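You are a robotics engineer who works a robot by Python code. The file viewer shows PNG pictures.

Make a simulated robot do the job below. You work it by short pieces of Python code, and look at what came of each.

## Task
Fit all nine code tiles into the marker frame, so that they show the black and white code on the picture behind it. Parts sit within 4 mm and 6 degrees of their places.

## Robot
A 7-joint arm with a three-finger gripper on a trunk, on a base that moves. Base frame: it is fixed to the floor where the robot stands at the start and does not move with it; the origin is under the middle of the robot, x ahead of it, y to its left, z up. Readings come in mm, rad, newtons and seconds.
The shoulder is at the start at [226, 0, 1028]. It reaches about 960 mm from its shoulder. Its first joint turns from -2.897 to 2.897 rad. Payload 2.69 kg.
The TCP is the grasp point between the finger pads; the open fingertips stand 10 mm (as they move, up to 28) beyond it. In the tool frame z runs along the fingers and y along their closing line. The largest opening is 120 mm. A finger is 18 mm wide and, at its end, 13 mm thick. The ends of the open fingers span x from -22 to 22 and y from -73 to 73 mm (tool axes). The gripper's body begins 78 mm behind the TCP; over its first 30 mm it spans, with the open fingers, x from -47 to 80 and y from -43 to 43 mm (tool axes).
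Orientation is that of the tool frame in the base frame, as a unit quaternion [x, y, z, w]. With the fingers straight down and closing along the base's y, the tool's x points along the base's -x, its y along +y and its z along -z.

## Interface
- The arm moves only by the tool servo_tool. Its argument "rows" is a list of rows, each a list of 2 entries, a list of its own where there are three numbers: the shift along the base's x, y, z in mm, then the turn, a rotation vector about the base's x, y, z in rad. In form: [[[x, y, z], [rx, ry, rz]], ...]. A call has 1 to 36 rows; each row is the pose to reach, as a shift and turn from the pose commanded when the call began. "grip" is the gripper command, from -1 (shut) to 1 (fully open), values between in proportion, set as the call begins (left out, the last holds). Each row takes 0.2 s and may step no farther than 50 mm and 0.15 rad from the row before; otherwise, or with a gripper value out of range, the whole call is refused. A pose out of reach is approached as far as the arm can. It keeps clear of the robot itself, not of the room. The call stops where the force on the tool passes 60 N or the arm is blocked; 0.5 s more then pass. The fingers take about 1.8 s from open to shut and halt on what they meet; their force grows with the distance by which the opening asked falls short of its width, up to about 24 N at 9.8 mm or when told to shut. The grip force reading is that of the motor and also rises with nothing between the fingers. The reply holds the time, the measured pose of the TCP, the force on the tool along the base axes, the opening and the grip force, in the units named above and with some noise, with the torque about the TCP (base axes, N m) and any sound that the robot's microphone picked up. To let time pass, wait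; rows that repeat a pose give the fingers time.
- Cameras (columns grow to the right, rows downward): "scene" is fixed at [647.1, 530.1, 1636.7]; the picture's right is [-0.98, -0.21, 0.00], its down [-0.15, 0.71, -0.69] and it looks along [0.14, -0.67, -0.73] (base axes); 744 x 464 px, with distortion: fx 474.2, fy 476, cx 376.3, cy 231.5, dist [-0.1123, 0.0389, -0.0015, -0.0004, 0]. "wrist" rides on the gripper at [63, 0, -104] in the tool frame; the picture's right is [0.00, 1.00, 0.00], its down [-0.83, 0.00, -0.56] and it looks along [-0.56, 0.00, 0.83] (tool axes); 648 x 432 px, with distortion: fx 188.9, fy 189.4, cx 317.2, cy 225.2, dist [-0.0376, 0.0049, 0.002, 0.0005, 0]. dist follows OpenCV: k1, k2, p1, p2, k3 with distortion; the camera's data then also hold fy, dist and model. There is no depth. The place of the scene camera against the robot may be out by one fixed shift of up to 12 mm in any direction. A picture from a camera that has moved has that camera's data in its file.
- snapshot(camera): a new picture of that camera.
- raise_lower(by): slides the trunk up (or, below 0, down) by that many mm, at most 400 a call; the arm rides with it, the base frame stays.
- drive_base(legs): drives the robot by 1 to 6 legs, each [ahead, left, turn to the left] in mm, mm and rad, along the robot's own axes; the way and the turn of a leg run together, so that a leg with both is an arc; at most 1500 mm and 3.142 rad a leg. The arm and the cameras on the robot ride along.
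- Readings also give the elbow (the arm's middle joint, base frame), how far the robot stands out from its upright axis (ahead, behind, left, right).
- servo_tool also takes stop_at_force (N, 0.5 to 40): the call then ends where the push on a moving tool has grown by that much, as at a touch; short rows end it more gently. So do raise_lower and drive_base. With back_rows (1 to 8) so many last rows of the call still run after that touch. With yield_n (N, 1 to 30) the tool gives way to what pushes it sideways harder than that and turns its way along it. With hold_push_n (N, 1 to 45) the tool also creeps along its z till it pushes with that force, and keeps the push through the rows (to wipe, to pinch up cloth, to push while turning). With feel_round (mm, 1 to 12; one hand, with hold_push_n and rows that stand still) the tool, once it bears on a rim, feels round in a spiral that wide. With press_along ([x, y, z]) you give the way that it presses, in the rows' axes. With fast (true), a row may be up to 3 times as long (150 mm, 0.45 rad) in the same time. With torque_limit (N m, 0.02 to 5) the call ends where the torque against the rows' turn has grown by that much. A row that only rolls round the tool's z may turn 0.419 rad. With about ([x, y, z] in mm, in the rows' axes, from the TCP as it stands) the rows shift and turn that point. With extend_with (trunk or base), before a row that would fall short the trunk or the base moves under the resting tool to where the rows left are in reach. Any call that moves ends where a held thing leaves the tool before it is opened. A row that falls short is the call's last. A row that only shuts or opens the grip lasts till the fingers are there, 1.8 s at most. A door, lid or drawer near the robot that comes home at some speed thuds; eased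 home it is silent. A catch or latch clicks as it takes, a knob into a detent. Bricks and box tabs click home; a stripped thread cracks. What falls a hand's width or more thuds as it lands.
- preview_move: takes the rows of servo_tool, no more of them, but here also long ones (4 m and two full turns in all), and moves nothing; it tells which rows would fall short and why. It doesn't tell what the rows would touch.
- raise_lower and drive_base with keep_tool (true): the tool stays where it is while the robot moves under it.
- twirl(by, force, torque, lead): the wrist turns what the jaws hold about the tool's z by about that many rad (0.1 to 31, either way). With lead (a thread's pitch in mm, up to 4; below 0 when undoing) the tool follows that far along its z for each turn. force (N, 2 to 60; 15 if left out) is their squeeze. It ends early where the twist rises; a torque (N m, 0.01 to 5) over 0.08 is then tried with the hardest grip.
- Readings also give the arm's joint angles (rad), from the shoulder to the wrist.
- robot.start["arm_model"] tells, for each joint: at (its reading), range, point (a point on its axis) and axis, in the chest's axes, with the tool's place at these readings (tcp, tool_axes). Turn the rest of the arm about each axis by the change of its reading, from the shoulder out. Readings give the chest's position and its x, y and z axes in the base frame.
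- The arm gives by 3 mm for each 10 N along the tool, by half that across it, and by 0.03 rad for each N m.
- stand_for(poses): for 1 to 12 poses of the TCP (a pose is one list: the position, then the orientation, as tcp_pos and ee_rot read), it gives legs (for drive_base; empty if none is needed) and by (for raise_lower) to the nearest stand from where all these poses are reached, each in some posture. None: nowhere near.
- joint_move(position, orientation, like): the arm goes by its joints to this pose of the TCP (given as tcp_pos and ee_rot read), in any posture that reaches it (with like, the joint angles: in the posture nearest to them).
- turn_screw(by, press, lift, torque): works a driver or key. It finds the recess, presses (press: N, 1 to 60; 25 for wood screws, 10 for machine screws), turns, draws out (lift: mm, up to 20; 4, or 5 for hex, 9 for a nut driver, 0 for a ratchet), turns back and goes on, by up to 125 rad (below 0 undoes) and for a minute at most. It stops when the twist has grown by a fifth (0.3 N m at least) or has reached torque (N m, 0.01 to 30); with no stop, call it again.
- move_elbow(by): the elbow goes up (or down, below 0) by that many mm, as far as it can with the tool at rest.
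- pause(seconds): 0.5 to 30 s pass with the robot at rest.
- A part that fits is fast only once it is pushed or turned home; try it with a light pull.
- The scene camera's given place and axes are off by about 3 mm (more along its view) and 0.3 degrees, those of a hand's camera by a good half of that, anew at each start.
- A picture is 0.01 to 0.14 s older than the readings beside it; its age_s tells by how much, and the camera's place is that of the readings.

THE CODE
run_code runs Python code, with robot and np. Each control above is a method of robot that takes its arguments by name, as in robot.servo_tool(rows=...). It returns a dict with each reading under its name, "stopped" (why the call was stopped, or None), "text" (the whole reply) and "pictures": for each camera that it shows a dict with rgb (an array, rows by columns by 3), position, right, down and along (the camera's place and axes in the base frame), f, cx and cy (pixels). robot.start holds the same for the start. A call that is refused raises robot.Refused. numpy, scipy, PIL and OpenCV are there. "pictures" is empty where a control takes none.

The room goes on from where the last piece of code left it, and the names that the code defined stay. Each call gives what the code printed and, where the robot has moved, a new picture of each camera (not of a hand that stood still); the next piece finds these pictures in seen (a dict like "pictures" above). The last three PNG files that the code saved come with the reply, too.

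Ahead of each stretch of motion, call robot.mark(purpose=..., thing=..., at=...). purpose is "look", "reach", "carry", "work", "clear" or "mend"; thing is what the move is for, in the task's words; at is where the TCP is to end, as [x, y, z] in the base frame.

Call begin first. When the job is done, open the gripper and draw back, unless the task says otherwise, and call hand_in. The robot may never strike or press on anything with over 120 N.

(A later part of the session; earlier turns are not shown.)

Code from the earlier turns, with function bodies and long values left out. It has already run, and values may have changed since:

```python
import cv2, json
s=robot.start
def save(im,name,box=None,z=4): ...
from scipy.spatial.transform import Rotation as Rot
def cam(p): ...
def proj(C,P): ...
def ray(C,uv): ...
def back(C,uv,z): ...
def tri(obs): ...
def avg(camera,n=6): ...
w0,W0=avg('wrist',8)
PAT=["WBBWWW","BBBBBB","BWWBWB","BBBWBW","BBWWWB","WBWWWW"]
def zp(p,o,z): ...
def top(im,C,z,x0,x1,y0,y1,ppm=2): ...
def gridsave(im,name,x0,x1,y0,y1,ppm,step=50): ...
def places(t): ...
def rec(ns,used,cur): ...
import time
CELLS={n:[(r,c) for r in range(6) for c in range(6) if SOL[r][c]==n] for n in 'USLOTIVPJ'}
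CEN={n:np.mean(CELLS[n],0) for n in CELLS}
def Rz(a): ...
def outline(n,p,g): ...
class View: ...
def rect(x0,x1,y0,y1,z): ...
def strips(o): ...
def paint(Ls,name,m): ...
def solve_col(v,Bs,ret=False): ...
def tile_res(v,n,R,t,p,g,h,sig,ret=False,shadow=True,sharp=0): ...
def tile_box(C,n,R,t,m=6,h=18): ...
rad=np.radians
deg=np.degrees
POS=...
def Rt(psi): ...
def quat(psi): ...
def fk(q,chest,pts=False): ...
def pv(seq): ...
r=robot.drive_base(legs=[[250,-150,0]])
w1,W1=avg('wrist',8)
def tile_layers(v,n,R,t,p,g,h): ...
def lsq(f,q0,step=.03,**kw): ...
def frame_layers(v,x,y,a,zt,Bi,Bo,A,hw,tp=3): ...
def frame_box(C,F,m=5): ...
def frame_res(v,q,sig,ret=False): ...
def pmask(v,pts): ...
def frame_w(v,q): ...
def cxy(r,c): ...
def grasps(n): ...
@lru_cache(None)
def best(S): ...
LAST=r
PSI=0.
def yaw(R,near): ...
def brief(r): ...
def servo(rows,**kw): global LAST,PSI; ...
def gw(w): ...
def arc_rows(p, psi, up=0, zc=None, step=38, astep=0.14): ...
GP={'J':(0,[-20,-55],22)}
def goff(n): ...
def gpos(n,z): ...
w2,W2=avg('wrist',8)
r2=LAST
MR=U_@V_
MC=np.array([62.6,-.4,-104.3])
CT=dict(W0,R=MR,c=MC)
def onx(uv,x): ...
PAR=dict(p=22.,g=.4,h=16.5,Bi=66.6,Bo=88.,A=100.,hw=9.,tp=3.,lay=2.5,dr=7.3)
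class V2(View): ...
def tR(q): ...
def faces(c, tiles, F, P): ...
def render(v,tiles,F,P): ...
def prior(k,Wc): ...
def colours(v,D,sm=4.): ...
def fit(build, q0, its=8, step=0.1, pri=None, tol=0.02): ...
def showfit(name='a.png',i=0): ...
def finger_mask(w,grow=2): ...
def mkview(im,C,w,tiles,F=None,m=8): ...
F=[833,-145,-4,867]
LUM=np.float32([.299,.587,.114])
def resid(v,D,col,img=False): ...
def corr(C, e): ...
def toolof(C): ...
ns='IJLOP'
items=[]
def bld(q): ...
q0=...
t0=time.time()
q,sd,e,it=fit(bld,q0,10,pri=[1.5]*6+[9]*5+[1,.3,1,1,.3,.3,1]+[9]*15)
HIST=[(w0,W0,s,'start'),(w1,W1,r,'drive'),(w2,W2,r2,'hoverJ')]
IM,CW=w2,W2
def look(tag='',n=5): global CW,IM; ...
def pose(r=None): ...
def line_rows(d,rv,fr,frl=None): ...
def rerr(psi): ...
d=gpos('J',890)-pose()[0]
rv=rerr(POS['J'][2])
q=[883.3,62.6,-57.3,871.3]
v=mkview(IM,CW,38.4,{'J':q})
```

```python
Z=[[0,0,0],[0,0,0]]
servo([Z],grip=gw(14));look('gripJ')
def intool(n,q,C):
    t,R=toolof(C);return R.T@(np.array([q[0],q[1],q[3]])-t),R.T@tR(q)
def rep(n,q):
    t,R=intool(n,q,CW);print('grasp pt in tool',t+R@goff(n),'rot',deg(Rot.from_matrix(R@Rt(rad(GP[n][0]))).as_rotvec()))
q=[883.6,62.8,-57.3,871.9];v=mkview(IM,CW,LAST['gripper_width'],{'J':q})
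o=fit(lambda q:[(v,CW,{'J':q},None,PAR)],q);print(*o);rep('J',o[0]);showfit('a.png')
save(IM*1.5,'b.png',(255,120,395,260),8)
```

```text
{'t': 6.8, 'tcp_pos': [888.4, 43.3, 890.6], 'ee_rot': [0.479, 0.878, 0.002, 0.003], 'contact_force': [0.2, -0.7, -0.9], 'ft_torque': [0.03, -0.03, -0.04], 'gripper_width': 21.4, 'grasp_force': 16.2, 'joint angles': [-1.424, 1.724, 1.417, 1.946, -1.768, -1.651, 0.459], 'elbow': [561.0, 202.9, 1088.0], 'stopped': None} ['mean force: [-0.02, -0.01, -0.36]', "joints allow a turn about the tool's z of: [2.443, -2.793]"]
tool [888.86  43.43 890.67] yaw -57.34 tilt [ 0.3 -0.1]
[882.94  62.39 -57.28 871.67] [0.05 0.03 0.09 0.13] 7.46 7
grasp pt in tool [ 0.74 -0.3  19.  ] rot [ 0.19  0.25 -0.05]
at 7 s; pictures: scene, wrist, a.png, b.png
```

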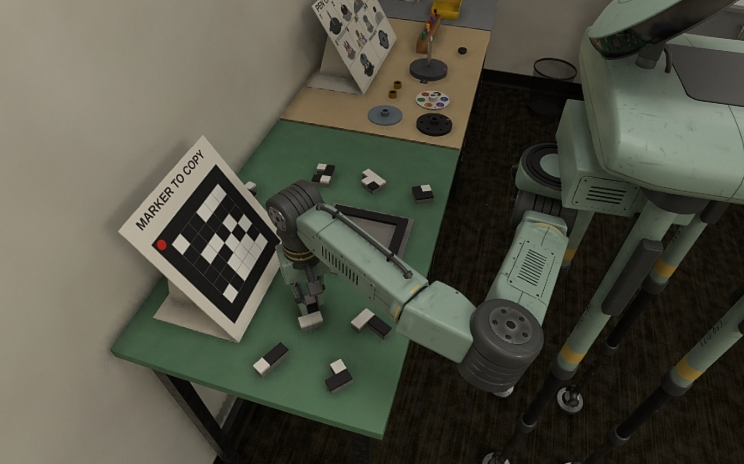

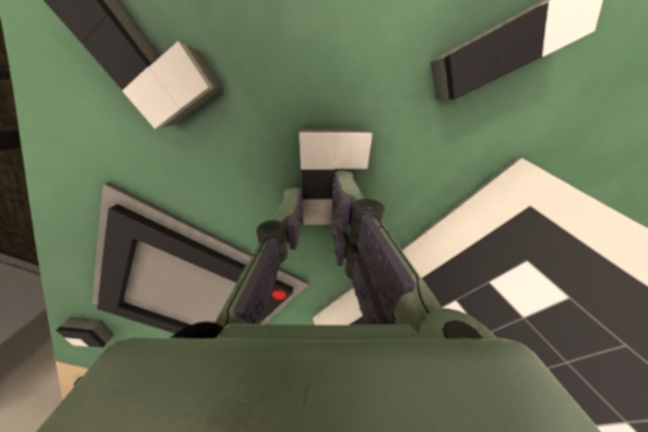

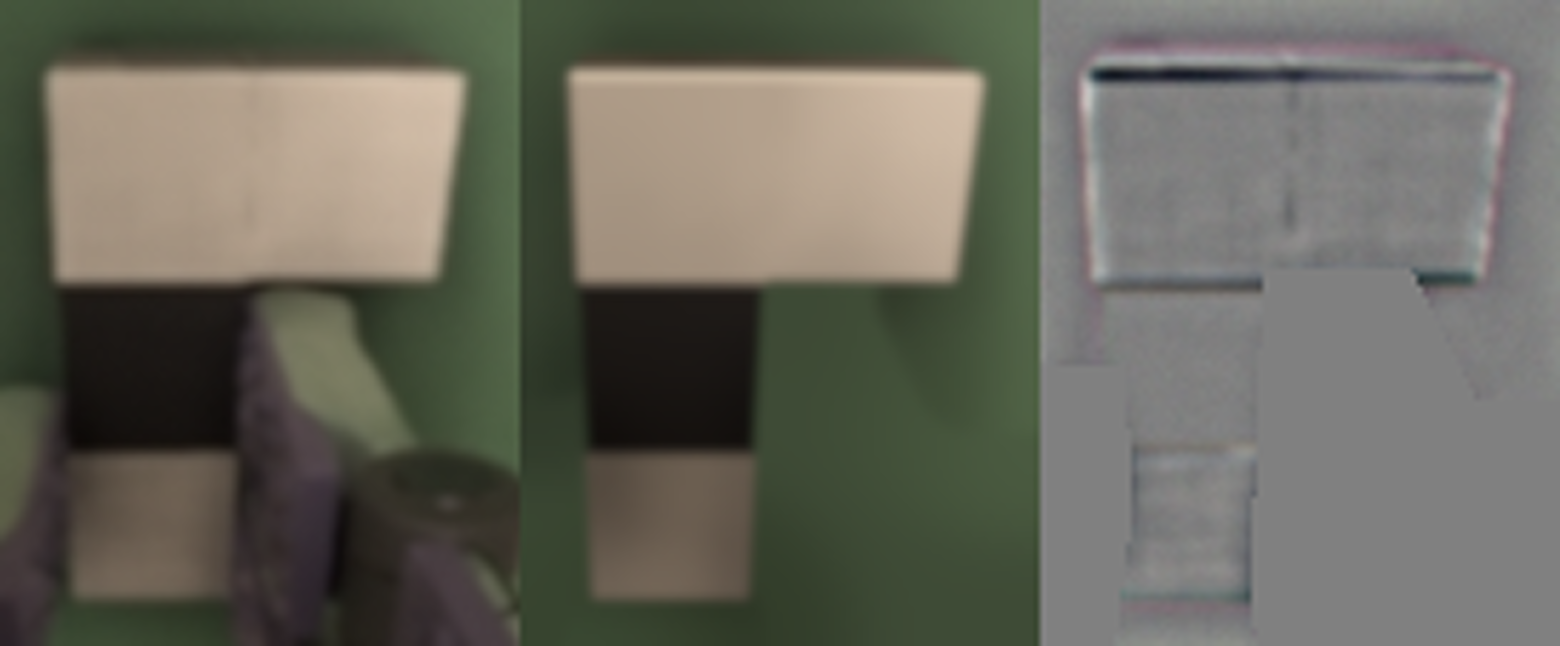

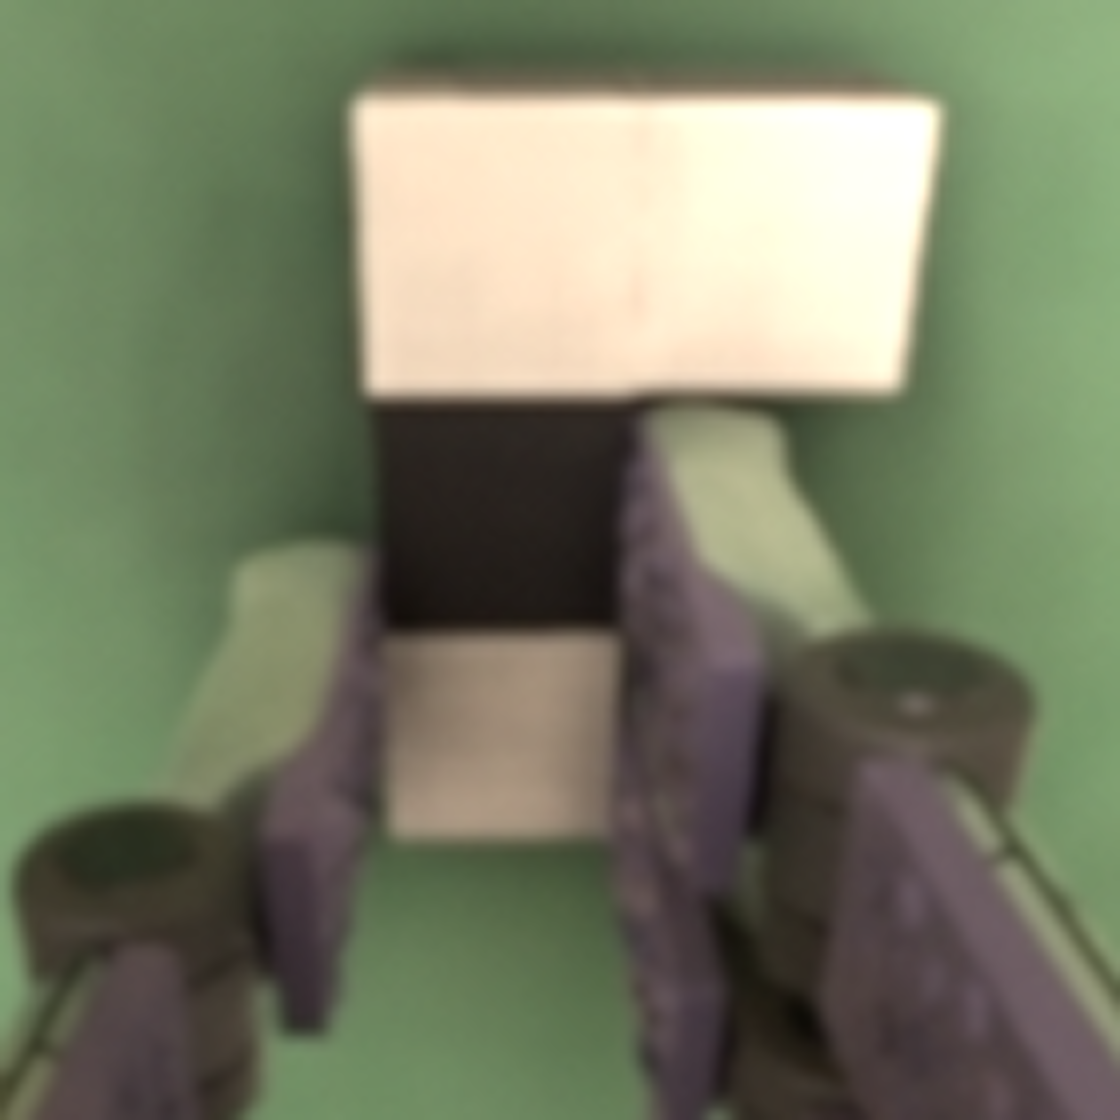

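```python
def colours(v,D,sm=4.):
    ks=list(D);A=np.stack([D[k].ravel() for k in ks],1).astype(float);w=(v.w*v.ww).ravel()[:,None];y=v.yl.reshape(-1,3)
    wm=(sum(D[k] for k in ks if k[1:]=='W')*v.w).ravel()>.99
    Wc=np.percentile(y[wm],70,0) if wm.sum()>10 else np.array([.62,.49,.38])
    c0=np.array([prior(k,Wc) for k in ks]);lam=np.diag((np.array([150 if k[1] in 'wb' else 60 if k[1]=='s' else 8 for k in ks])/(c0.mean(1)+.01))**2);Aw=A*w
    co=np.linalg.solve(Aw.T@Aw+lam,Aw.T@(y*w)+lam@c0).clip(.001,2);col={}
    for k,c in zip(ks,co): col[k]=np.broadcast_to(c.astype(np.float32),v.yl.shape)
    for it in range(2):
        e=v.yl-sum(D[k][...,None]*col[k] for k in ks)
        for k in ks:
            m=(D[k].clip(.2,1)**(40 if k[1]!='s' else 8)*v.w).astype(np.float32);m[m<1e-3]=0
            if m.sum()<6: continue
            sg=sm*(2.5 if it==0 else .6)
            col[k]=col[k]+cv2.GaussianBlur(e*m[...,None],(0,0),sg)/(cv2.GaussianBlur(m,(0,0),sg)[...,None]+.01)
    return col
FR=np.array([832.6,-146.2,-4.0,865.3]);PLACED={}
def home(n,off=(0,0),F=None):
    F=FR if F is None else F
    return np.array([F[0],F[1],F[3]+9])+Rz(rad(F[2]))@np.r_[cxy(*CEN[n])+off,0]
def inframe(n,q,F):
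    R=tR(F);d=R.T@(np.array([q[0],q[1],q[3]])-[F[0],F[1],F[3]]);return np.r_[d[:2]-cxy(*CEN[n]),(q[2]-F[2]+180)%360-180,d[2]-9]
def toq(t,R):
    a=np.arctan2(R[1,0]-R[0,1],R[0,0]+R[1,1]);rv=deg(Rot.from_matrix(R@Rz(-a)).as_rotvec());return np.array([t[0],t[1],deg(a),t[2],rv[0],rv[1]])
def heldq():
    t,R=pose();return toq(t+R@HELD[0],R@HELD[1])
o=fit(lambda q:[(v,CW,{'J':q},None,PAR)],q);print(*o);rep('J',o[0]);HELD=intool('J',o[0],CW)
def carry(n,off,dz,psi,up=14,zc=950):
    p=home(n,off)+[0,0,dz]-Rt(psi)@HELD[0]
    robot.mark(purpose='carry',thing='code tile (%s shape)'%n,at=(home(n)-Rt(psi)@HELD[0]).tolist())
    rows=arc_rows(p,psi,up,zc);da=rows[-1][1][2]
    e=Rot.from_matrix(Rt(psi)@(Rz(da)@pose()[1]).T).as_rotvec()
    for i,rw in enumerate(rows):
        a=rw[1][2];rw[1]=(Rot.from_rotvec(e*(i+1)/len(rows))*Rot.from_rotvec(rw[1])).as_rotvec()
        if abs(rw[1][2]-a)>1: m=np.linalg.norm(rw[1]);rw[1]=rw[1]*(m-2*np.pi)/m
    servo(rows);look('hover'+n)
carry('J',(2.5,2.5),17,rad(-4),zc=940)
def measure(n=None,free=(),show=True,tilt=.3):
    tl=dict(PLACED);ns=list(free)
    q0=list(FR)+[0,0];pri=[3,3,1,2,.15,.15]
    if n: q0+=list(heldq());pri+=[1.5,1.5,1.5,.5,tilt,tilt]
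    k=len(q0)
    for m in ns: q0+=list(PLACED[m][:3]);pri+=[2,2,2]
    def sc_(q):
        F=q[:6];R=tR(F);o=np.array([F[0],F[1],F[3]]);tl={}
        for m,d in PLACED.items():
            if m in ns: i=k+3*ns.index(m);d=q[i:i+3]
            tl[m]=toq(o+R@np.r_[cxy(*CEN[m])+d[:2],PAR['h']-PAR['hw']],R@Rz(rad(d[2])))
        if n: tl[n]=q[6:12]
        return tl,F
    v=mkview(IM,CW,LAST['gripper_width'],*sc_(np.array(q0)))
    q,sd,e,it=fit(lambda q:[(v,CW,*sc_(q),PAR)],q0,10,pri=pri,tol=.03)
    print('frame',q[:6],'rms',e,it);out={'F':q[:6]}
    for i,m in enumerate(ns): out[m]=q[k+3*i:k+3*i+3];print('  ',m,out[m],'sd',sd[k+3*i:k+3*i+3])
    if n: out['q']=q[6:12];out['d']=inframe(n,q[6:12],q[:6]);print('held',n,'N,W,deg,dz',out['d'],'tilt',q[10:12]);rep(n,q[6:12])
    if show:
        v,m=fit.last[0];save(np.hstack([v.im,128+4*(v.im-m)*v.w[...,None]]),'a.png',z=min(780/v.im.shape[1],4))
    return out
t0=time.time();M=measure('J');print(time.time()-t0)
```

```text
[882.73  62.69 -57.02 872.29] [0.02 0.01 0.04 0.06] 3.12 5
grasp pt in tool [ 1.08 -0.23 18.37] rot [ 0.19  0.25 -0.31]
{'t': 9.3, 'tcp_pos': [811.9, -193.8, 909.5], 'ee_rot': [0.038, 0.999, 0.004, -0.002], 'contact_force': [0.0, -1.0, -0.4], 'ft_torque': [0.01, 0.0, -0.01], 'gripper_width': 21.4, 'grasp_force': 15.7, 'joint angles': [-1.072, 1.895, 1.34, 2.295, -1.965, -1.527, -1.175], 'elbow': [669.8, 135.0, 1151.1], 'stopped': None} ["joints allow a turn about the tool's z of: [4.189, -1.92]"]
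tool [ 812.93 -196.33  910.59] yaw -4.3 tilt [-0.18  0.31]
frame [ 834.68 -145.08   -4.11  866.71   -0.22    0.39] rms 5.54 6
held J N,W,deg,dz [ 0.95  2.09 -0.23 15.79] tilt [0.29 0.38]
grasp pt in tool [ 0.82 -0.3  18.79] rot [0.03 0.2  0.04]
2.4839742183685303
at 9 s; pictures: scene, wrist, a.png
```

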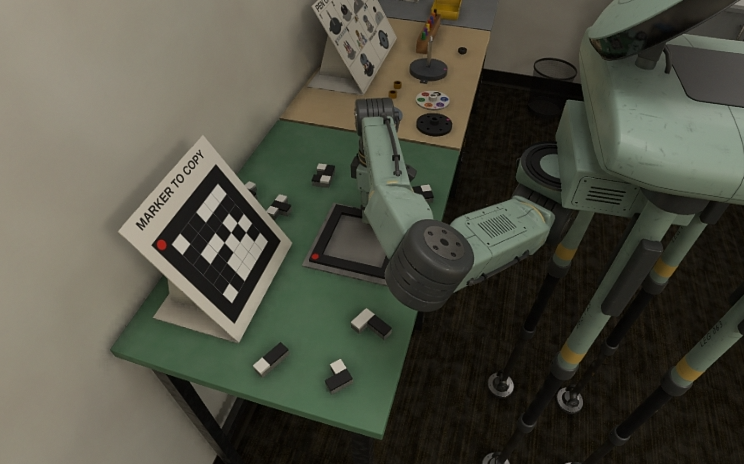

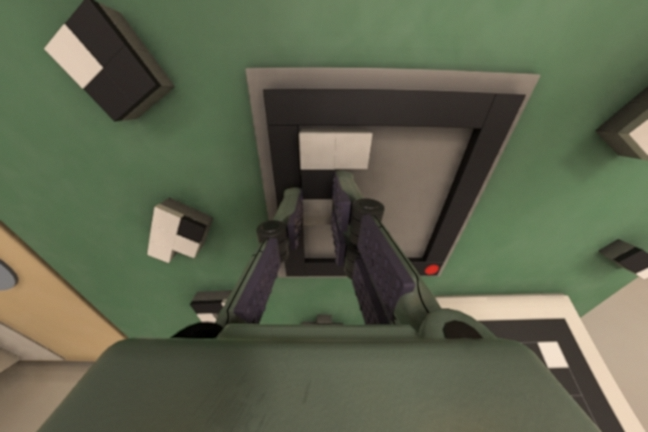

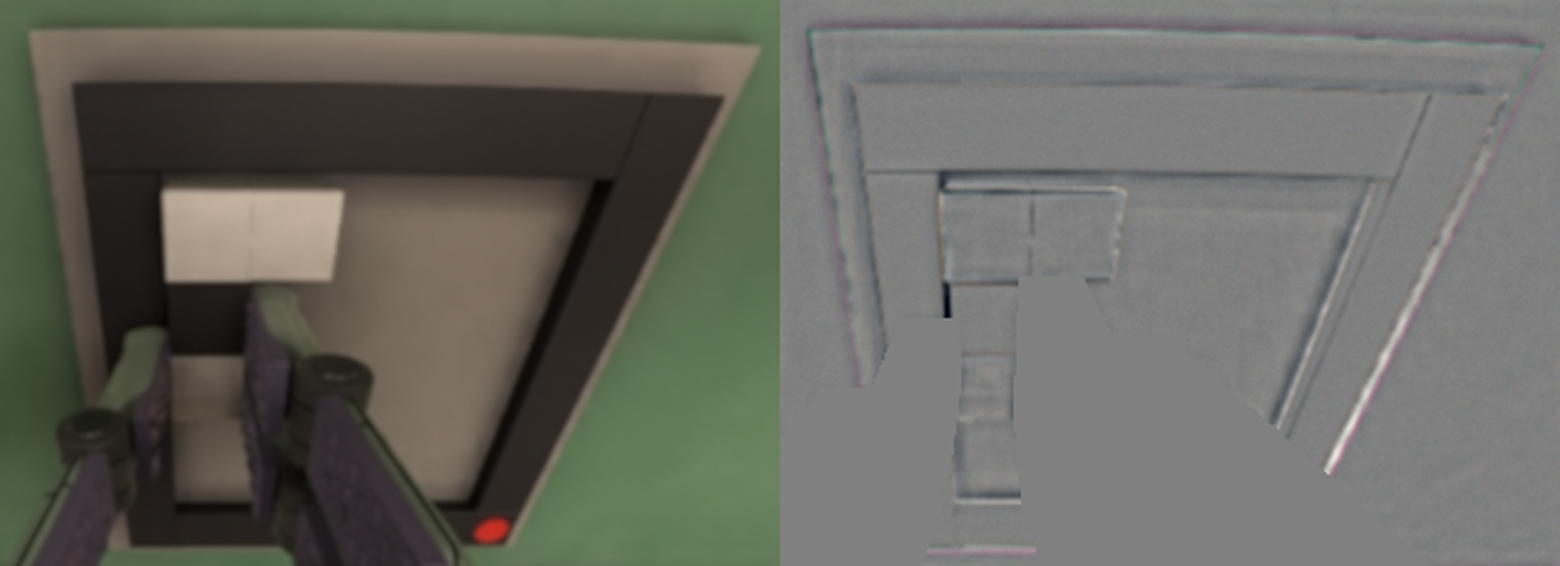

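```python
look('hoverJ2')
qj=list(heldq())
v1=mkview(IM,CW,21.4,{'J':qj},FR);ia,Ca=HIST[3][:2];v2=mkview(ia,Ca,38.4,{},FR)
def bld(q):
    P=dict(PAR,Bi=q[12],Bo=q[13],A=q[14],hw=q[15],dm=q[16],dr=q[17])
    return [(v1,CW,{'J':qj},q[:6],P),(v2,Ca,{},q[6:12],P)]
o=fit(bld,[*FR,0,0,*FR,0,0,66.5,88,101,8.5,77,7.3],12,pri=[3,3,1,.1,.3,.3]*2+[1,1,2,1,1,1]);print(*o,sep='\n');showfit('a.png');showfit('b.png',1)
save(IM*2.2,'c.png',(235,55,550,290),5)
```

```text
tool [ 812.93 -196.33  910.59] yaw -4.3 tilt [-0.18  0.31]
[ 835.47 -144.54   -4.07  865.45   -0.41    0.57  832.92 -147.88   -4.11  865.44   -0.13    0.1    66.77   88.83  100.82    9.08   77.07    7.58]
[0.05 0.07 0.02 0.07 0.08 0.06 0.06 0.14 0.05 0.07 0.04 0.06 0.05 0.04 0.05 0.06 0.32 0.32]
7.55
9
at 9 s; pictures: a.png, b.png, c.png
```

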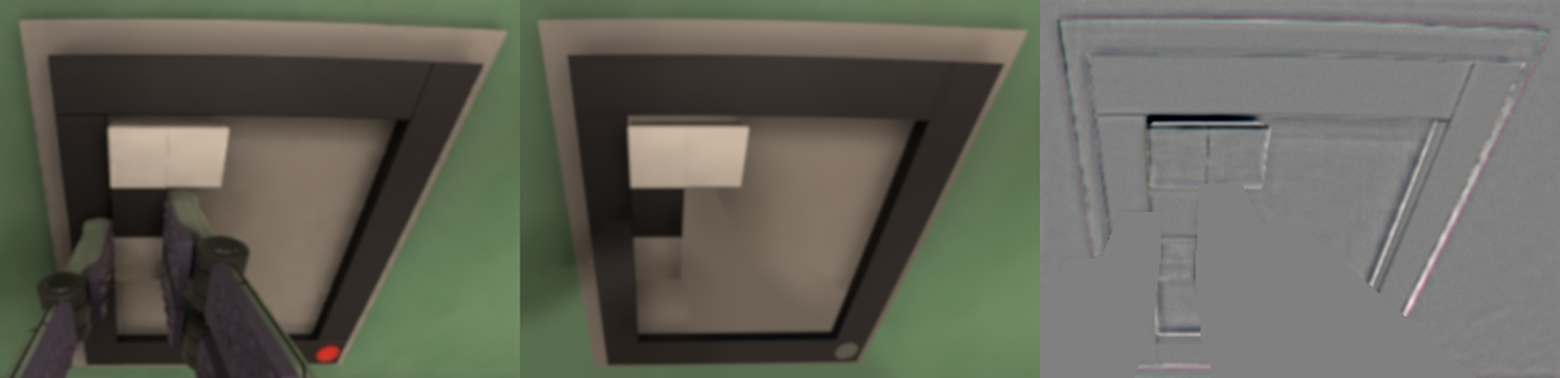

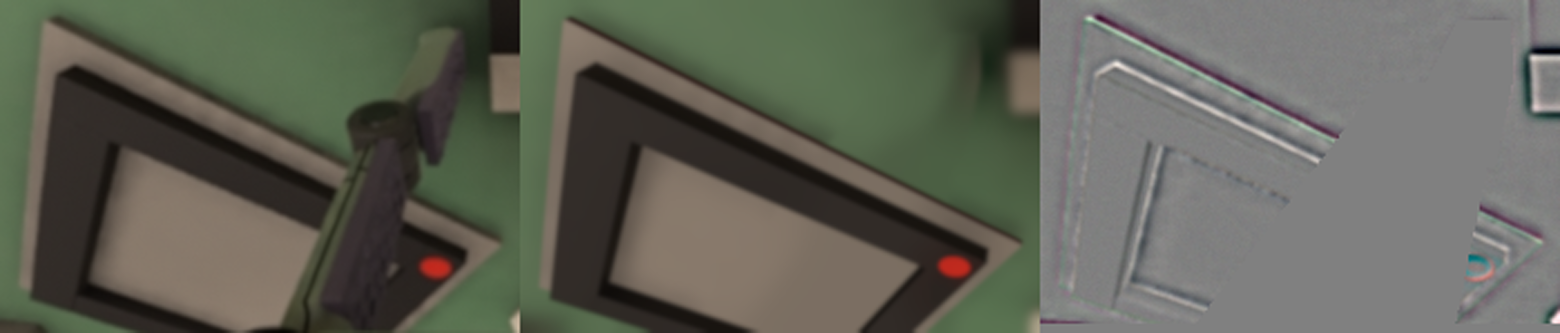

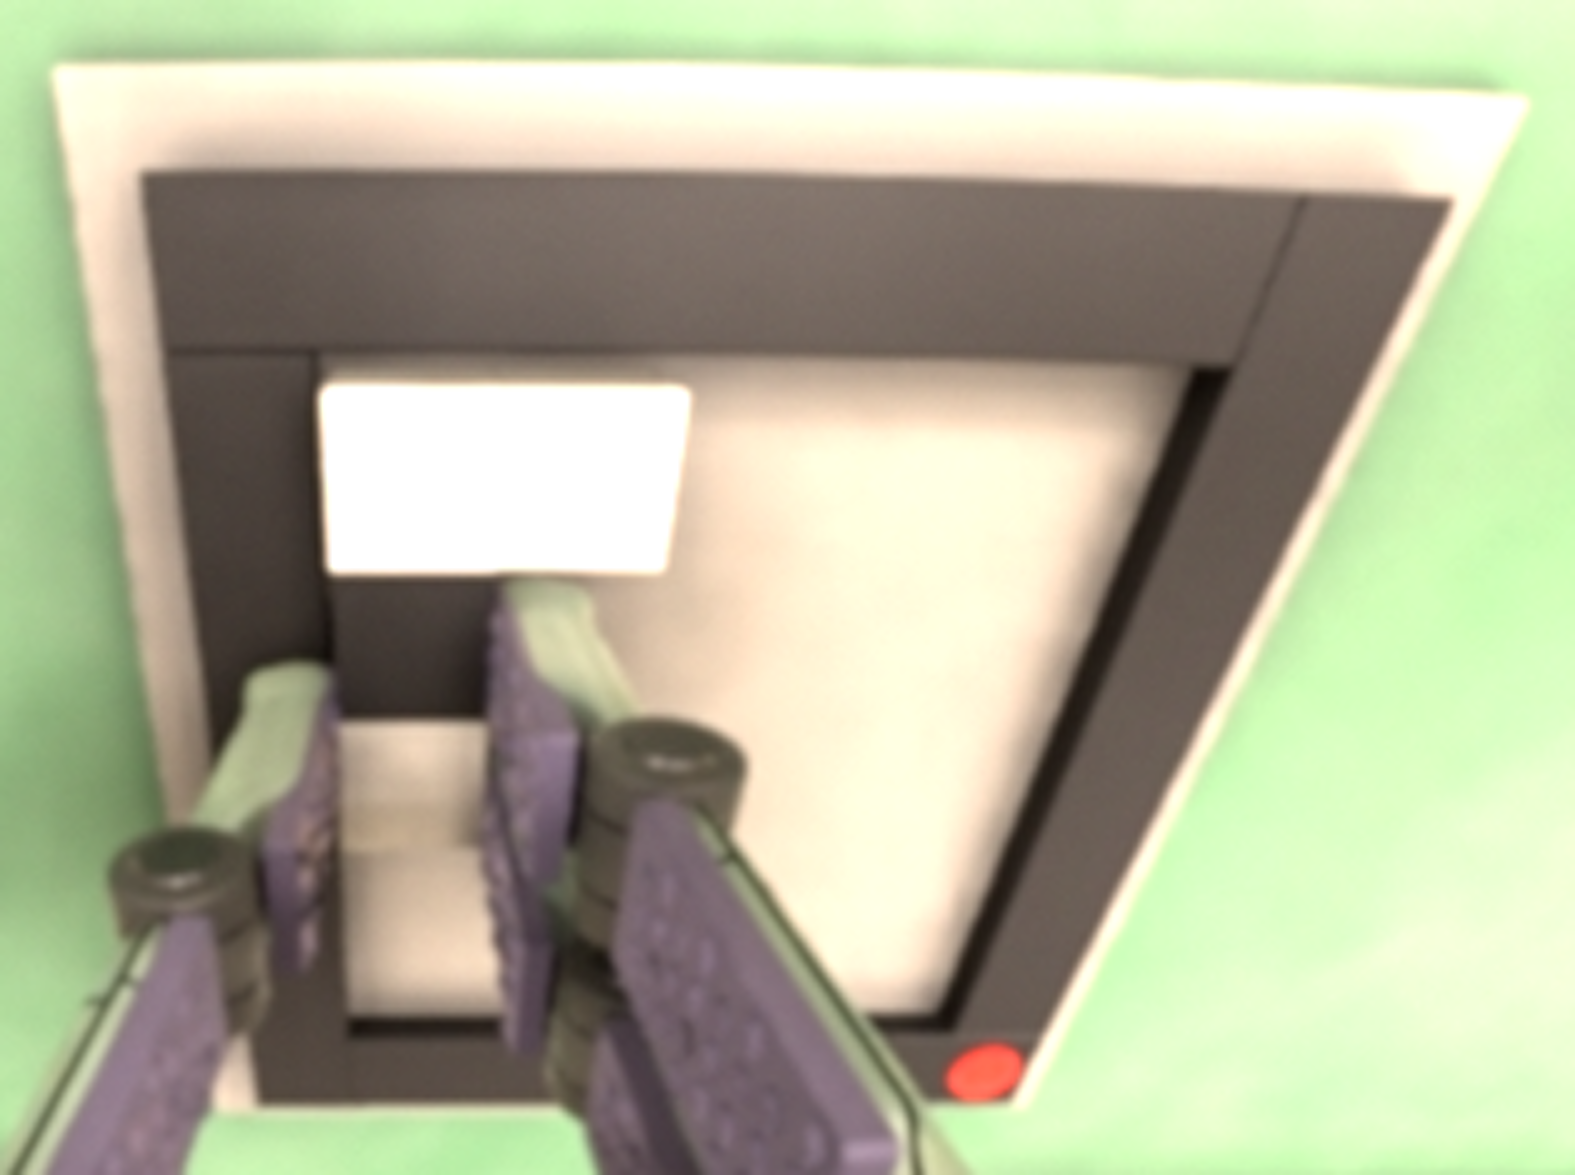

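```python
def blocks(v,D,bs=10):
    if not hasattr(v,'Yl'):
        g=(v.im@LUM)/255;v.Yl=g**2.2;v.Ww=255/2.2/np.maximum(g,.1)**1.2/(1+2.5*g)
    ks=list(D);A=np.stack([D[k] for k in ks],-1);col=colours(v,D);H,W=v.Yl.shape;out=[];idx=np.arange(H*W).reshape(H,W)
    C0=np.stack([np.maximum(col[k]@LUM,.003) for k in ks],-1)
    for o in (0,bs//2):
      for y in range(o,H-3,bs):
        for x in range(o,W-3,bs):
            sl=np.s_[y:y+bs,x:x+bs];m=v.w[sl]>0
            if m.sum()<20: continue
            a=A[sl][m];pr=np.where(a.max(0)>.01)[0]
            if len(pr)<2 or a.max(1).min()>.8: continue
            yy,xx=np.nonzero(m);yy=yy-yy.mean();xx=xx-xx.mean();w=v.Ww[sl][m];a=a[:,pr];c0=C0[sl][m][:,pr];kk=[ks[i] for i in pr]
            s0=np.array([.6 if k[1] in 'wbs' or k in('Ffloor','bg','Fdot') else .15 for k in kk]);s1=np.array([.06 if k in('Ffloor','bg') or k[1]=='s' else .015 for k in kk])
            G=[c0*s0,c0*s1*xx[:,None],c0*s1*yy[:,None]];B=np.hstack([a*g for g in G])*w[:,None]
            e=(v.Yl[sl][m]-(a*c0).sum(1))*w;Hi=np.linalg.inv(B.T@B+np.eye(B.shape[1]));co=Hi@(B.T@e)
            c=c0+sum(g*k for g,k in zip(G,co.reshape(3,-1)));r=e-B@co
            out.append((idx[sl][m],kk,c,w,B,Hi,r))
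    return out
def fit(build,q0,its=8,step=.1,pri=None,tol=.02):
    q=np.array(q0,float);q0=q.copy();n=len(q);L=np.diag(1/np.array(pri if pri is not None else np.full(n,10.))**2)
    def rn(q):
        out=[]
        for v,C,tl,F,P in build(q): v.C=C;v.sig=P.get('sig',v.sig);out.append((v,render(v,tl,F,P)))
        return out
    for it in range(its):
        R_=rn(q);Rd=[rn(q+step*d) for d in np.eye(n)];H=np.zeros((n,n));g=np.zeros(n);es=[];fit.last=[]
        for i,(v,D) in enumerate(R_):
            dD={k:np.stack([(r[i][1].get(k,D[k])-D[k]).ravel() for r in Rd],1)/step for k in D};rim=np.zeros(v.w.size)
            for ix,kk,c,w,B,Hi,r in blocks(v,D):
                J=sum(dD[k][ix]*c[:,j:j+1] for j,k in enumerate(kk))*w[:,None];ms=np.mean(r*r);BJ=B.T@J
                Hb=J.T@J-BJ.T@Hi@BJ
                k=1/(4*(1+2*ms)+.1**2*np.diag(Hb).max())
                H+=k*Hb;g+=k*(J.T@r);es.append(ms);rim[ix]=r
            fit.last.append((v,v.im-2*rim.reshape(v.w.shape)[...,None]))
        d=np.linalg.solve(H+L,g-L@(q-q0));q+=d
        if abs(d).max()<tol: break
    return q,np.sqrt(np.diag(np.linalg.inv(H+L))),round(float(np.sqrt(np.mean(es))),2),it
t0=time.time()
def bld(q):
    P=dict(PAR,Bi=q[12],Bo=q[13],A=q[14],hw=q[15],dm=q[16],dr=q[17],sig=q[18],g=q[19])
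    return [(v1,CW,{'J':[*q[20:23],*qj[3:]]},q[:6],P),(v2,Ca,{},q[6:12],P)]
o=fit(bld,[835,-145,-4.1,866,0,0,832.9,-147.5,-4.1,865.5,0,0,66.6,88.5,100.5,9,77,7.3,.9,.35,*qj[:3]],12,pri=[3,3,1,.3,.5,.5]*2+[1,1,2,1,1,1,.2,.3,1,1,1]);print(*o,time.time()-t0,sep='\n');showfit('a.png');showfit('b.png',1)
```

```text
[ 834.3  -145.55   -4.16  867.55    0.11    0.03  833.13 -145.03   -4.19  867.07   -0.02    0.11   66.36   87.65   99.58    8.77   76.57    7.4
    0.94    0.43  793.82 -189.57   -4.14]
[0.03 0.04 0.01 0.06 0.05 0.04 0.04 0.1  0.03 0.06 0.02 0.04 0.03 0.03 0.04 0.03 0.15 0.15 0.01 0.03 0.03 0.04 0.1 ]
0.64
11
10.472771167755127
at 9 s; pictures: a.png, b.png
```

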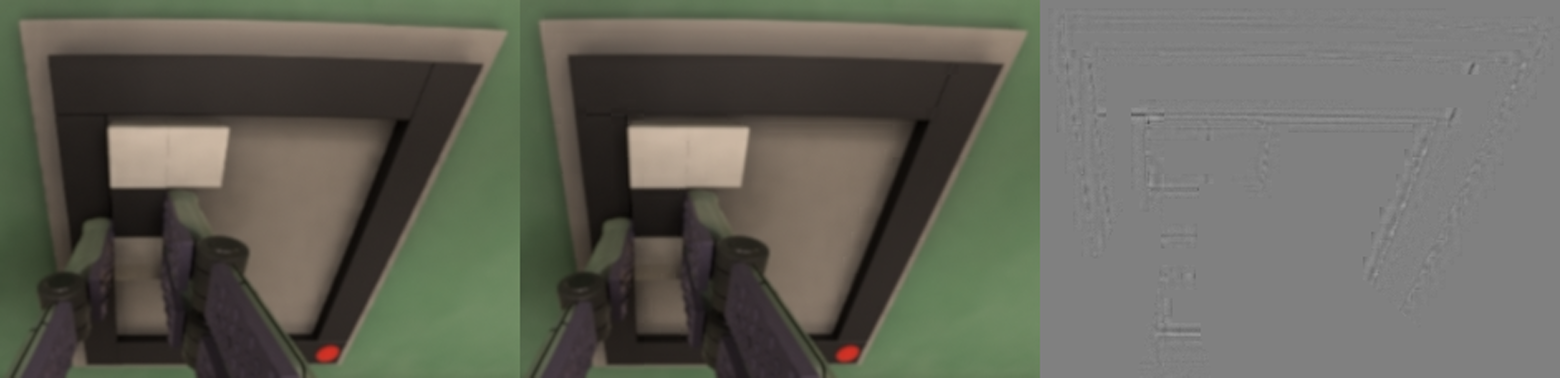

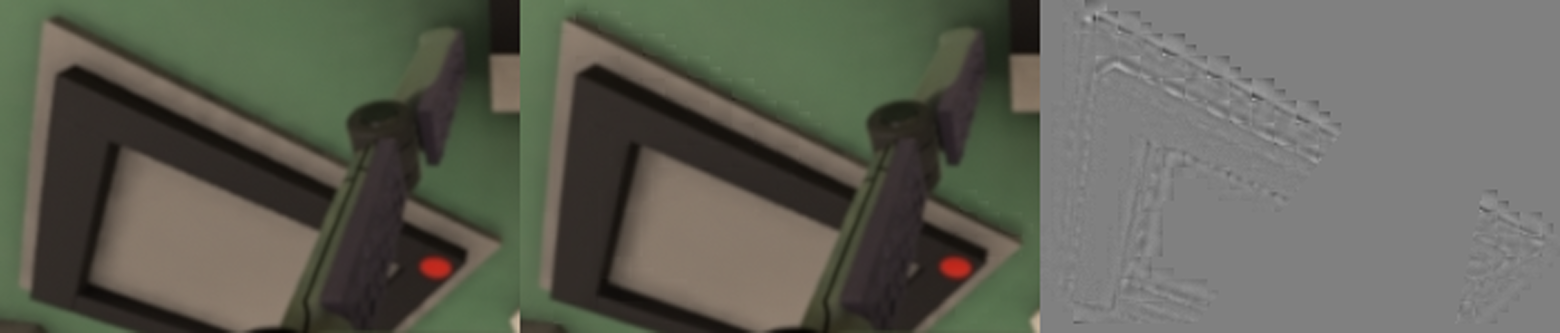

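```python
PAR.update(Bi=66.6,Bo=88,A=100,hw=9,sig=.93,dr=7.4,g=.4,tp=4)
items=[];ns='IJLOP';Q0={'I':[923.5,172.3,-120],'J':[883.3,62.8,-57.4],'L':[764,61,-30.2],'O':[720,-320,23.3],'P':[848,-338.5,143.4]}
for (im,C),w,vis in((HIST[1][:2],120,'IJLOPF'),(HIST[2][:2],38.4,'IJLF'),(HIST[3][:2],38.4,'IJLF'),(HIST[5][:2],21.4,'OPF')):
    for n in vis:
        v=mkview(im,C,w,{},[833.5,-145.3,-4.15,866.8]) if n=='F' else mkview(im,C,w,{n:Q0[n]+[872]})
        if w<30: pmask(v,[(294,120),(380,120),(380,235),(294,235)])
        items.append((n,C,v))
def bld(q):
    P=dict(PAR,g=q[11],h=q[12],lay=q[13],Bi=q[14],hw=q[15],sig=q[16],tp=q[17]);out=[]
    for n,C,v in items:
        i=18+3*ns.find(n)
        out.append((v,corr(C,q[:6]),{} if n=='F' else {n:[*q[i:i+3],q[10]]},q[6:10] if n=='F' else None,P))
    return out
q0=[0]*6+[833.5,-145.3,-4.15,866.8,871.8,.4,18,3.5,66.6,9,.93,4]+sum([Q0[n] for n in ns],[])
t0=time.time();q,sd,e,it=fit(bld,q0,7,pri=[1.5,1.5,.01,1.5,1.5,1.5]+[9]*5+[1,2,1,1,1,.3,1]+[9]*15);print(q,'\n',sd,e,it,time.time()-t0);QB=q
FR=np.array([834.3,-145.5,-4.16,866.9]);M=measure('J')
```

```text
[   1.14   -0.96    0.      1.22   -1.54    4.37  833.36 -145.83   -3.71  866.93  872.34    0.39   19.71    5.88   66.65    8.76    0.93    5.44
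  922.15  172.74 -119.3   882.14   63.25  -56.9   763.53   60.13  -29.95  721.04 -321.89   23.23  849.78 -340.09  144.12] 
 [0.03 0.03 0.01 0.05 0.04 0.06 0.03 0.03 0.01 0.02 0.03 0.01 0.06 0.04 0.02 0.03 0.   0.07 0.04 0.04 0.04 0.04 0.03 0.04 0.03 0.03 0.03 0.04 0.03
 0.05 0.05 0.04 0.06] 0.77 5 21.270099639892578
frame [ 834.62 -145.34   -4.15  867.03    0.08    0.01] rms 0.51 2
held J N,W,deg,dz [ 1.01  2.47  0.02 16.38] tilt [0.23 0.23]
grasp pt in tool [ 0.99 -0.23 18.33] rot [ 0.08  0.04 -0.16]
at 9 s; pictures: a.png
```

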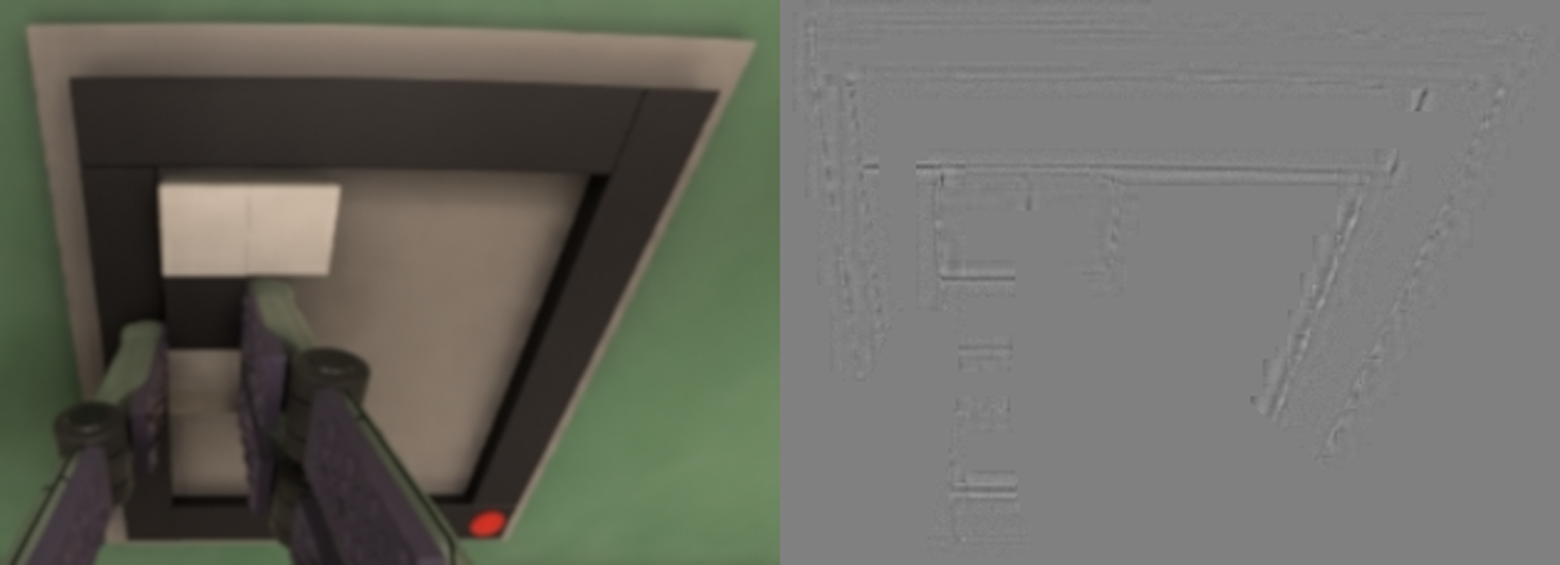

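```python
PAR.update(lay=5,tp=4.5)
def upd(n,M):
    global HELD,FR
    HELD=intool(n,M['q'],CW);FR=M['F'][:4].copy()
def step(n,M,way,level=True,**kw):
    # way: list of (N,W,dz) for the tile, relative to its home
    upd(n,M);RF=Rz(rad(M['F'][2]));d=M['d']
    rv=Rot.from_matrix(tR(M['F'])@tR(M['q']).T).as_rotvec()
    if not level: rv[:2]=0
    t,R=pose();lever=np.cross(rv,R@HELD[0])
    rows=[[RF@np.array([w[0]-d[0],w[1]-d[1],w[2]-d[3]])-lever,rv] for w in way]
    print('cmd',rows[-1][0],deg(rv));servo(rows,**kw);look('step'+n);print('got',pose()[0]-t)
step('J',M,[(1,1.5,11),(0,0,6),(-.6,-.6,3),(-.6,-.6,3)]);M=measure('J')
```

```text
cmd [ -1.89  -2.9  -13.29] [-0.16 -0.21 -0.02]
{'t': 10.2, 'tcp_pos': [809.6, -198.5, 896.7], 'ee_rot': [0.037, 0.999, -0.002, -0.001], 'contact_force': [0.2, 2.2, 1.2], 'ft_torque': [0.06, 0.01, -0.02], 'gripper_width': 21.4, 'grasp_force': 16.3, 'joint angles': [-1.066, 1.878, 1.37, 2.314, -1.932, -1.506, -1.19], 'elbow': [670.2, 135.6, 1143.3], 'stopped': None} ["joints allow a turn about the tool's z of: [4.189, -1.92]"]
tool [ 808.54 -199.36  897.89] yaw -4.38 tilt [-0.11 -0.15]
got [ -4.39  -3.03 -12.7 ]
frame [ 831.92 -145.63   -4.19  867.54    0.08    0.08] rms 0.53 9
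held J N,W,deg,dz [-0.46 -0.48  0.03  3.03] tilt [-0.19  0.4 ]
grasp pt in tool [ 1.01 -0.15 18.44] rot [ 0.06  0.28 -0.22]
at 10 s; pictures: scene, wrist, a.png
```

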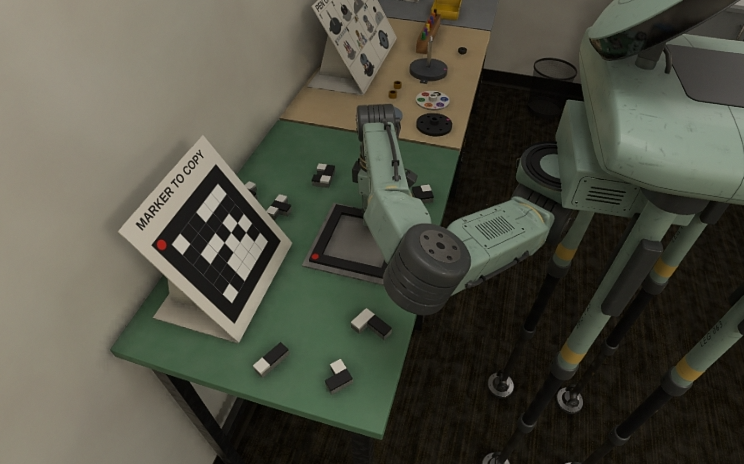

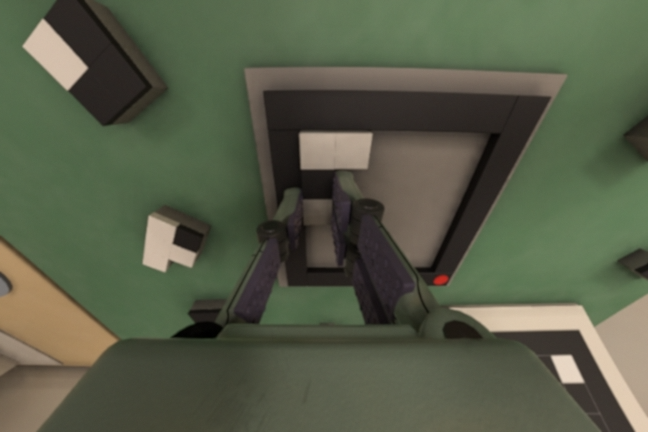

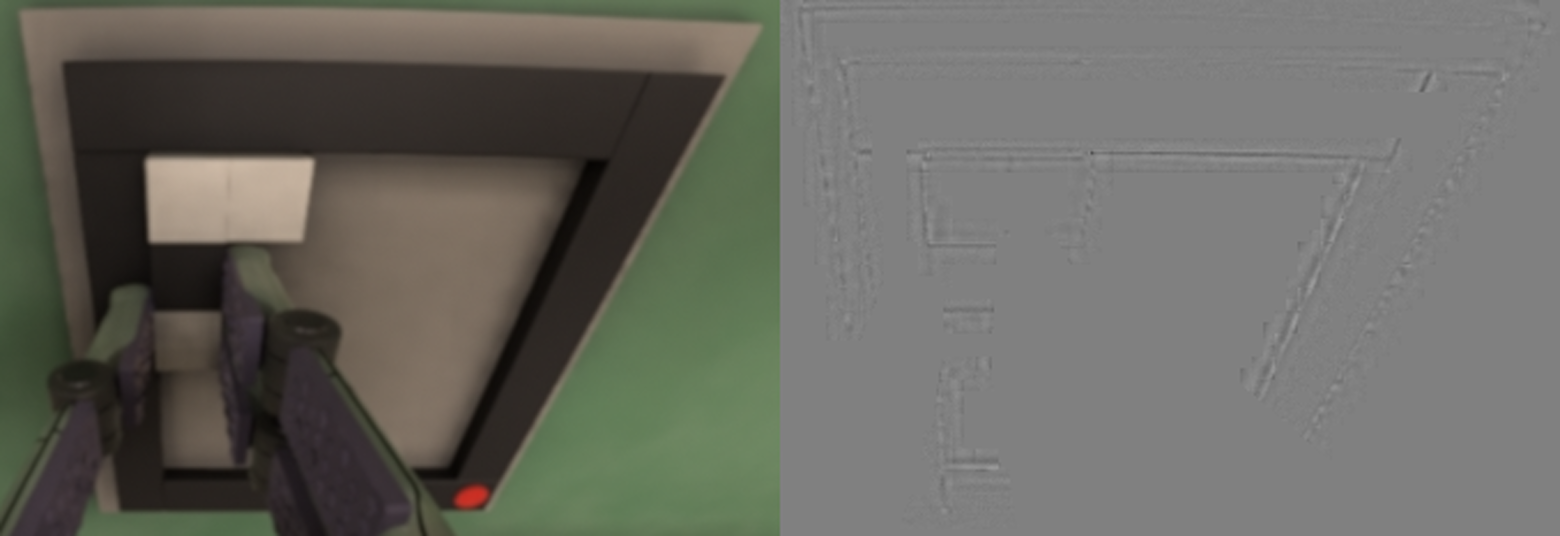

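```python
def loose(n,q,im=None,C=None,w=None,zpri=3):
    im=IM if im is None else im;C=CW if C is None else C
    v=mkview(im,C,w or LAST['gripper_width'],{n:q},m=10)
    return fit(lambda q:[(v,C,{n:q},None,PAR)],q,20,pri=[5,5,5,zpri])
for i in (5,7):
    for n in 'OP': print(i,n,*loose(n,Q0[n]+[872.3],*HIST[i][:2],zpri=.05))
for h in HIST: print(h[3],h[2]['t'],np.array(h[2]['tcp_pos'])-toolof(h[1])[0],h[2]['chest position'],h[2]['robot x, y, heading'],fk(h[2]['joint angles'],np.array([376,-147.3,1028.3]))[0]-toolof(h[1])[0])
print(LAST['pictures']['wrist']['position'],CW['c'],seen['wrist']['position'],robot.snapshot(camera='wrist')['pictures']['wrist']['position'])
```

```text
5 O [ 721.05 -320.02   22.88  872.53] [0.02 0.03 0.05 0.03] 0.76 5
5 P [ 849.11 -339.07  143.64  872.38] [0.04 0.06 0.06 0.05] 0.71 4
7 O [ 720.12 -319.97   23.45  872.48] [0.03 0.03 0.07 0.04] 2.22 4
7 P [ 846.7  -339.83  143.69  872.45] [0.04 0.06 0.06 0.04] 0.72 4
start 0.0 [-0.7  0.6 -0.8] [126.4, 0.3, 1028.6] [4.6, -0.2, -0.001] [ 249.64 -147.18   -0.37]
drive 2.3 [ 0.26  0.35 -0.43] [375.9, -147.3, 1028.2] [251.2, -148.1, -0.001] [ 0.8  -1.23 -0.09]
hoverJ 4.8 [-0.74  0.06  0.8 ] [376.1, -147.5, 1027.9] [251.7, -148.3, -0.001] [-0.08  0.24  1.79]
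atJ 6.0 [-0.43 -0.11 -0.07] [374.8, -148.1, 1028.3] [251.7, -148.3, -0.001] [-0.09 -0.22 -0.02]
gripJ 6.8 [-0.46 -0.13 -0.07] [374.9, -148.1, 1028.3] [251.7, -148.3, -0.001] [-0.63  0.01  0.07]
hoverJ 9.3 [-1.03  2.53 -1.09] [377.2, -148.2, 1027.1] [251.7, -148.3, -0.001] [-1.31 -0.74  0.64]
hoverJ2 9.3 [-1.03  2.53 -1.09] [377.2, -148.2, 1027.1] [251.7, -148.3, -0.001] [-1.31 -0.74  0.64]
stepJ 10.2 [ 1.06  0.86 -1.19] [377.2, -148.1, 1027.1] [251.7, -148.3, -0.001] [ 1.43 -0.02 -0.27]
Traceback (most recent call last):
  File "code26", line 8, in <module>
    print(LAST['pictures']['wrist']['position'],CW['c'],seen['wrist']['position'],robot.snapshot(camera='wrist')['pictures']['wrist']['position'])
          ~~~~~~~~~~~~~~~~^^^^^^^^^
KeyError: 'wrist'
at 10 s; pictures: none, as the robot has not moved
```

```python
step('J',M,[(-.8,-.45,1.8),(-.8,-.45,.8),(-.8,-.45,0),(-.8,-.45,-.8)],level=False,stop_at_force=4);M=measure('J')
```

```text
cmd [-0.34  0.05 -3.83] [ 0.    0.   -0.03]
{'t': 11.4, 'tcp_pos': [809.3, -198.4, 896.6], 'ee_rot': [0.037, 0.999, -0.003, 0.0], 'contact_force': [1.2, 0.1, 0.4], 'ft_torque': [0.0, -0.03, 0.01], 'gripper_width': 21.4, 'grasp_force': 15.4, 'joint angles': [-1.068, 1.876, 1.368, 2.316, -1.932, -1.504, -1.19], 'elbow': [668.3, 134.1, 1142.0], 'stopped': "stopped in row 3: the force on the tool changed by as much as was asked; the commanded pose now lies on the row's line, as far along as the tool got"} ["joints allow a turn about the tool's z of: [4.189, -1.92]", "stopped in row 3: the force on the tool changed by as much as was asked; the commanded pose now lies on the row's line, as far along as the tool got"]
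tool [ 808.22 -199.33  897.84] yaw -4.32 tilt [-0.07 -0.23]
got [-0.32  0.03 -0.05]
frame [ 831.89 -145.69   -4.2   867.51    0.13    0.03] rms 0.52 2
held J N,W,deg,dz [-0.67 -0.48 -0.22  3.1 ] tilt [-0.34  0.33]
grasp pt in tool [ 0.99 -0.27 18.38] rot [0.13 0.25 0.1 ]
at 11 s; pictures: scene, wrist, a.png
```

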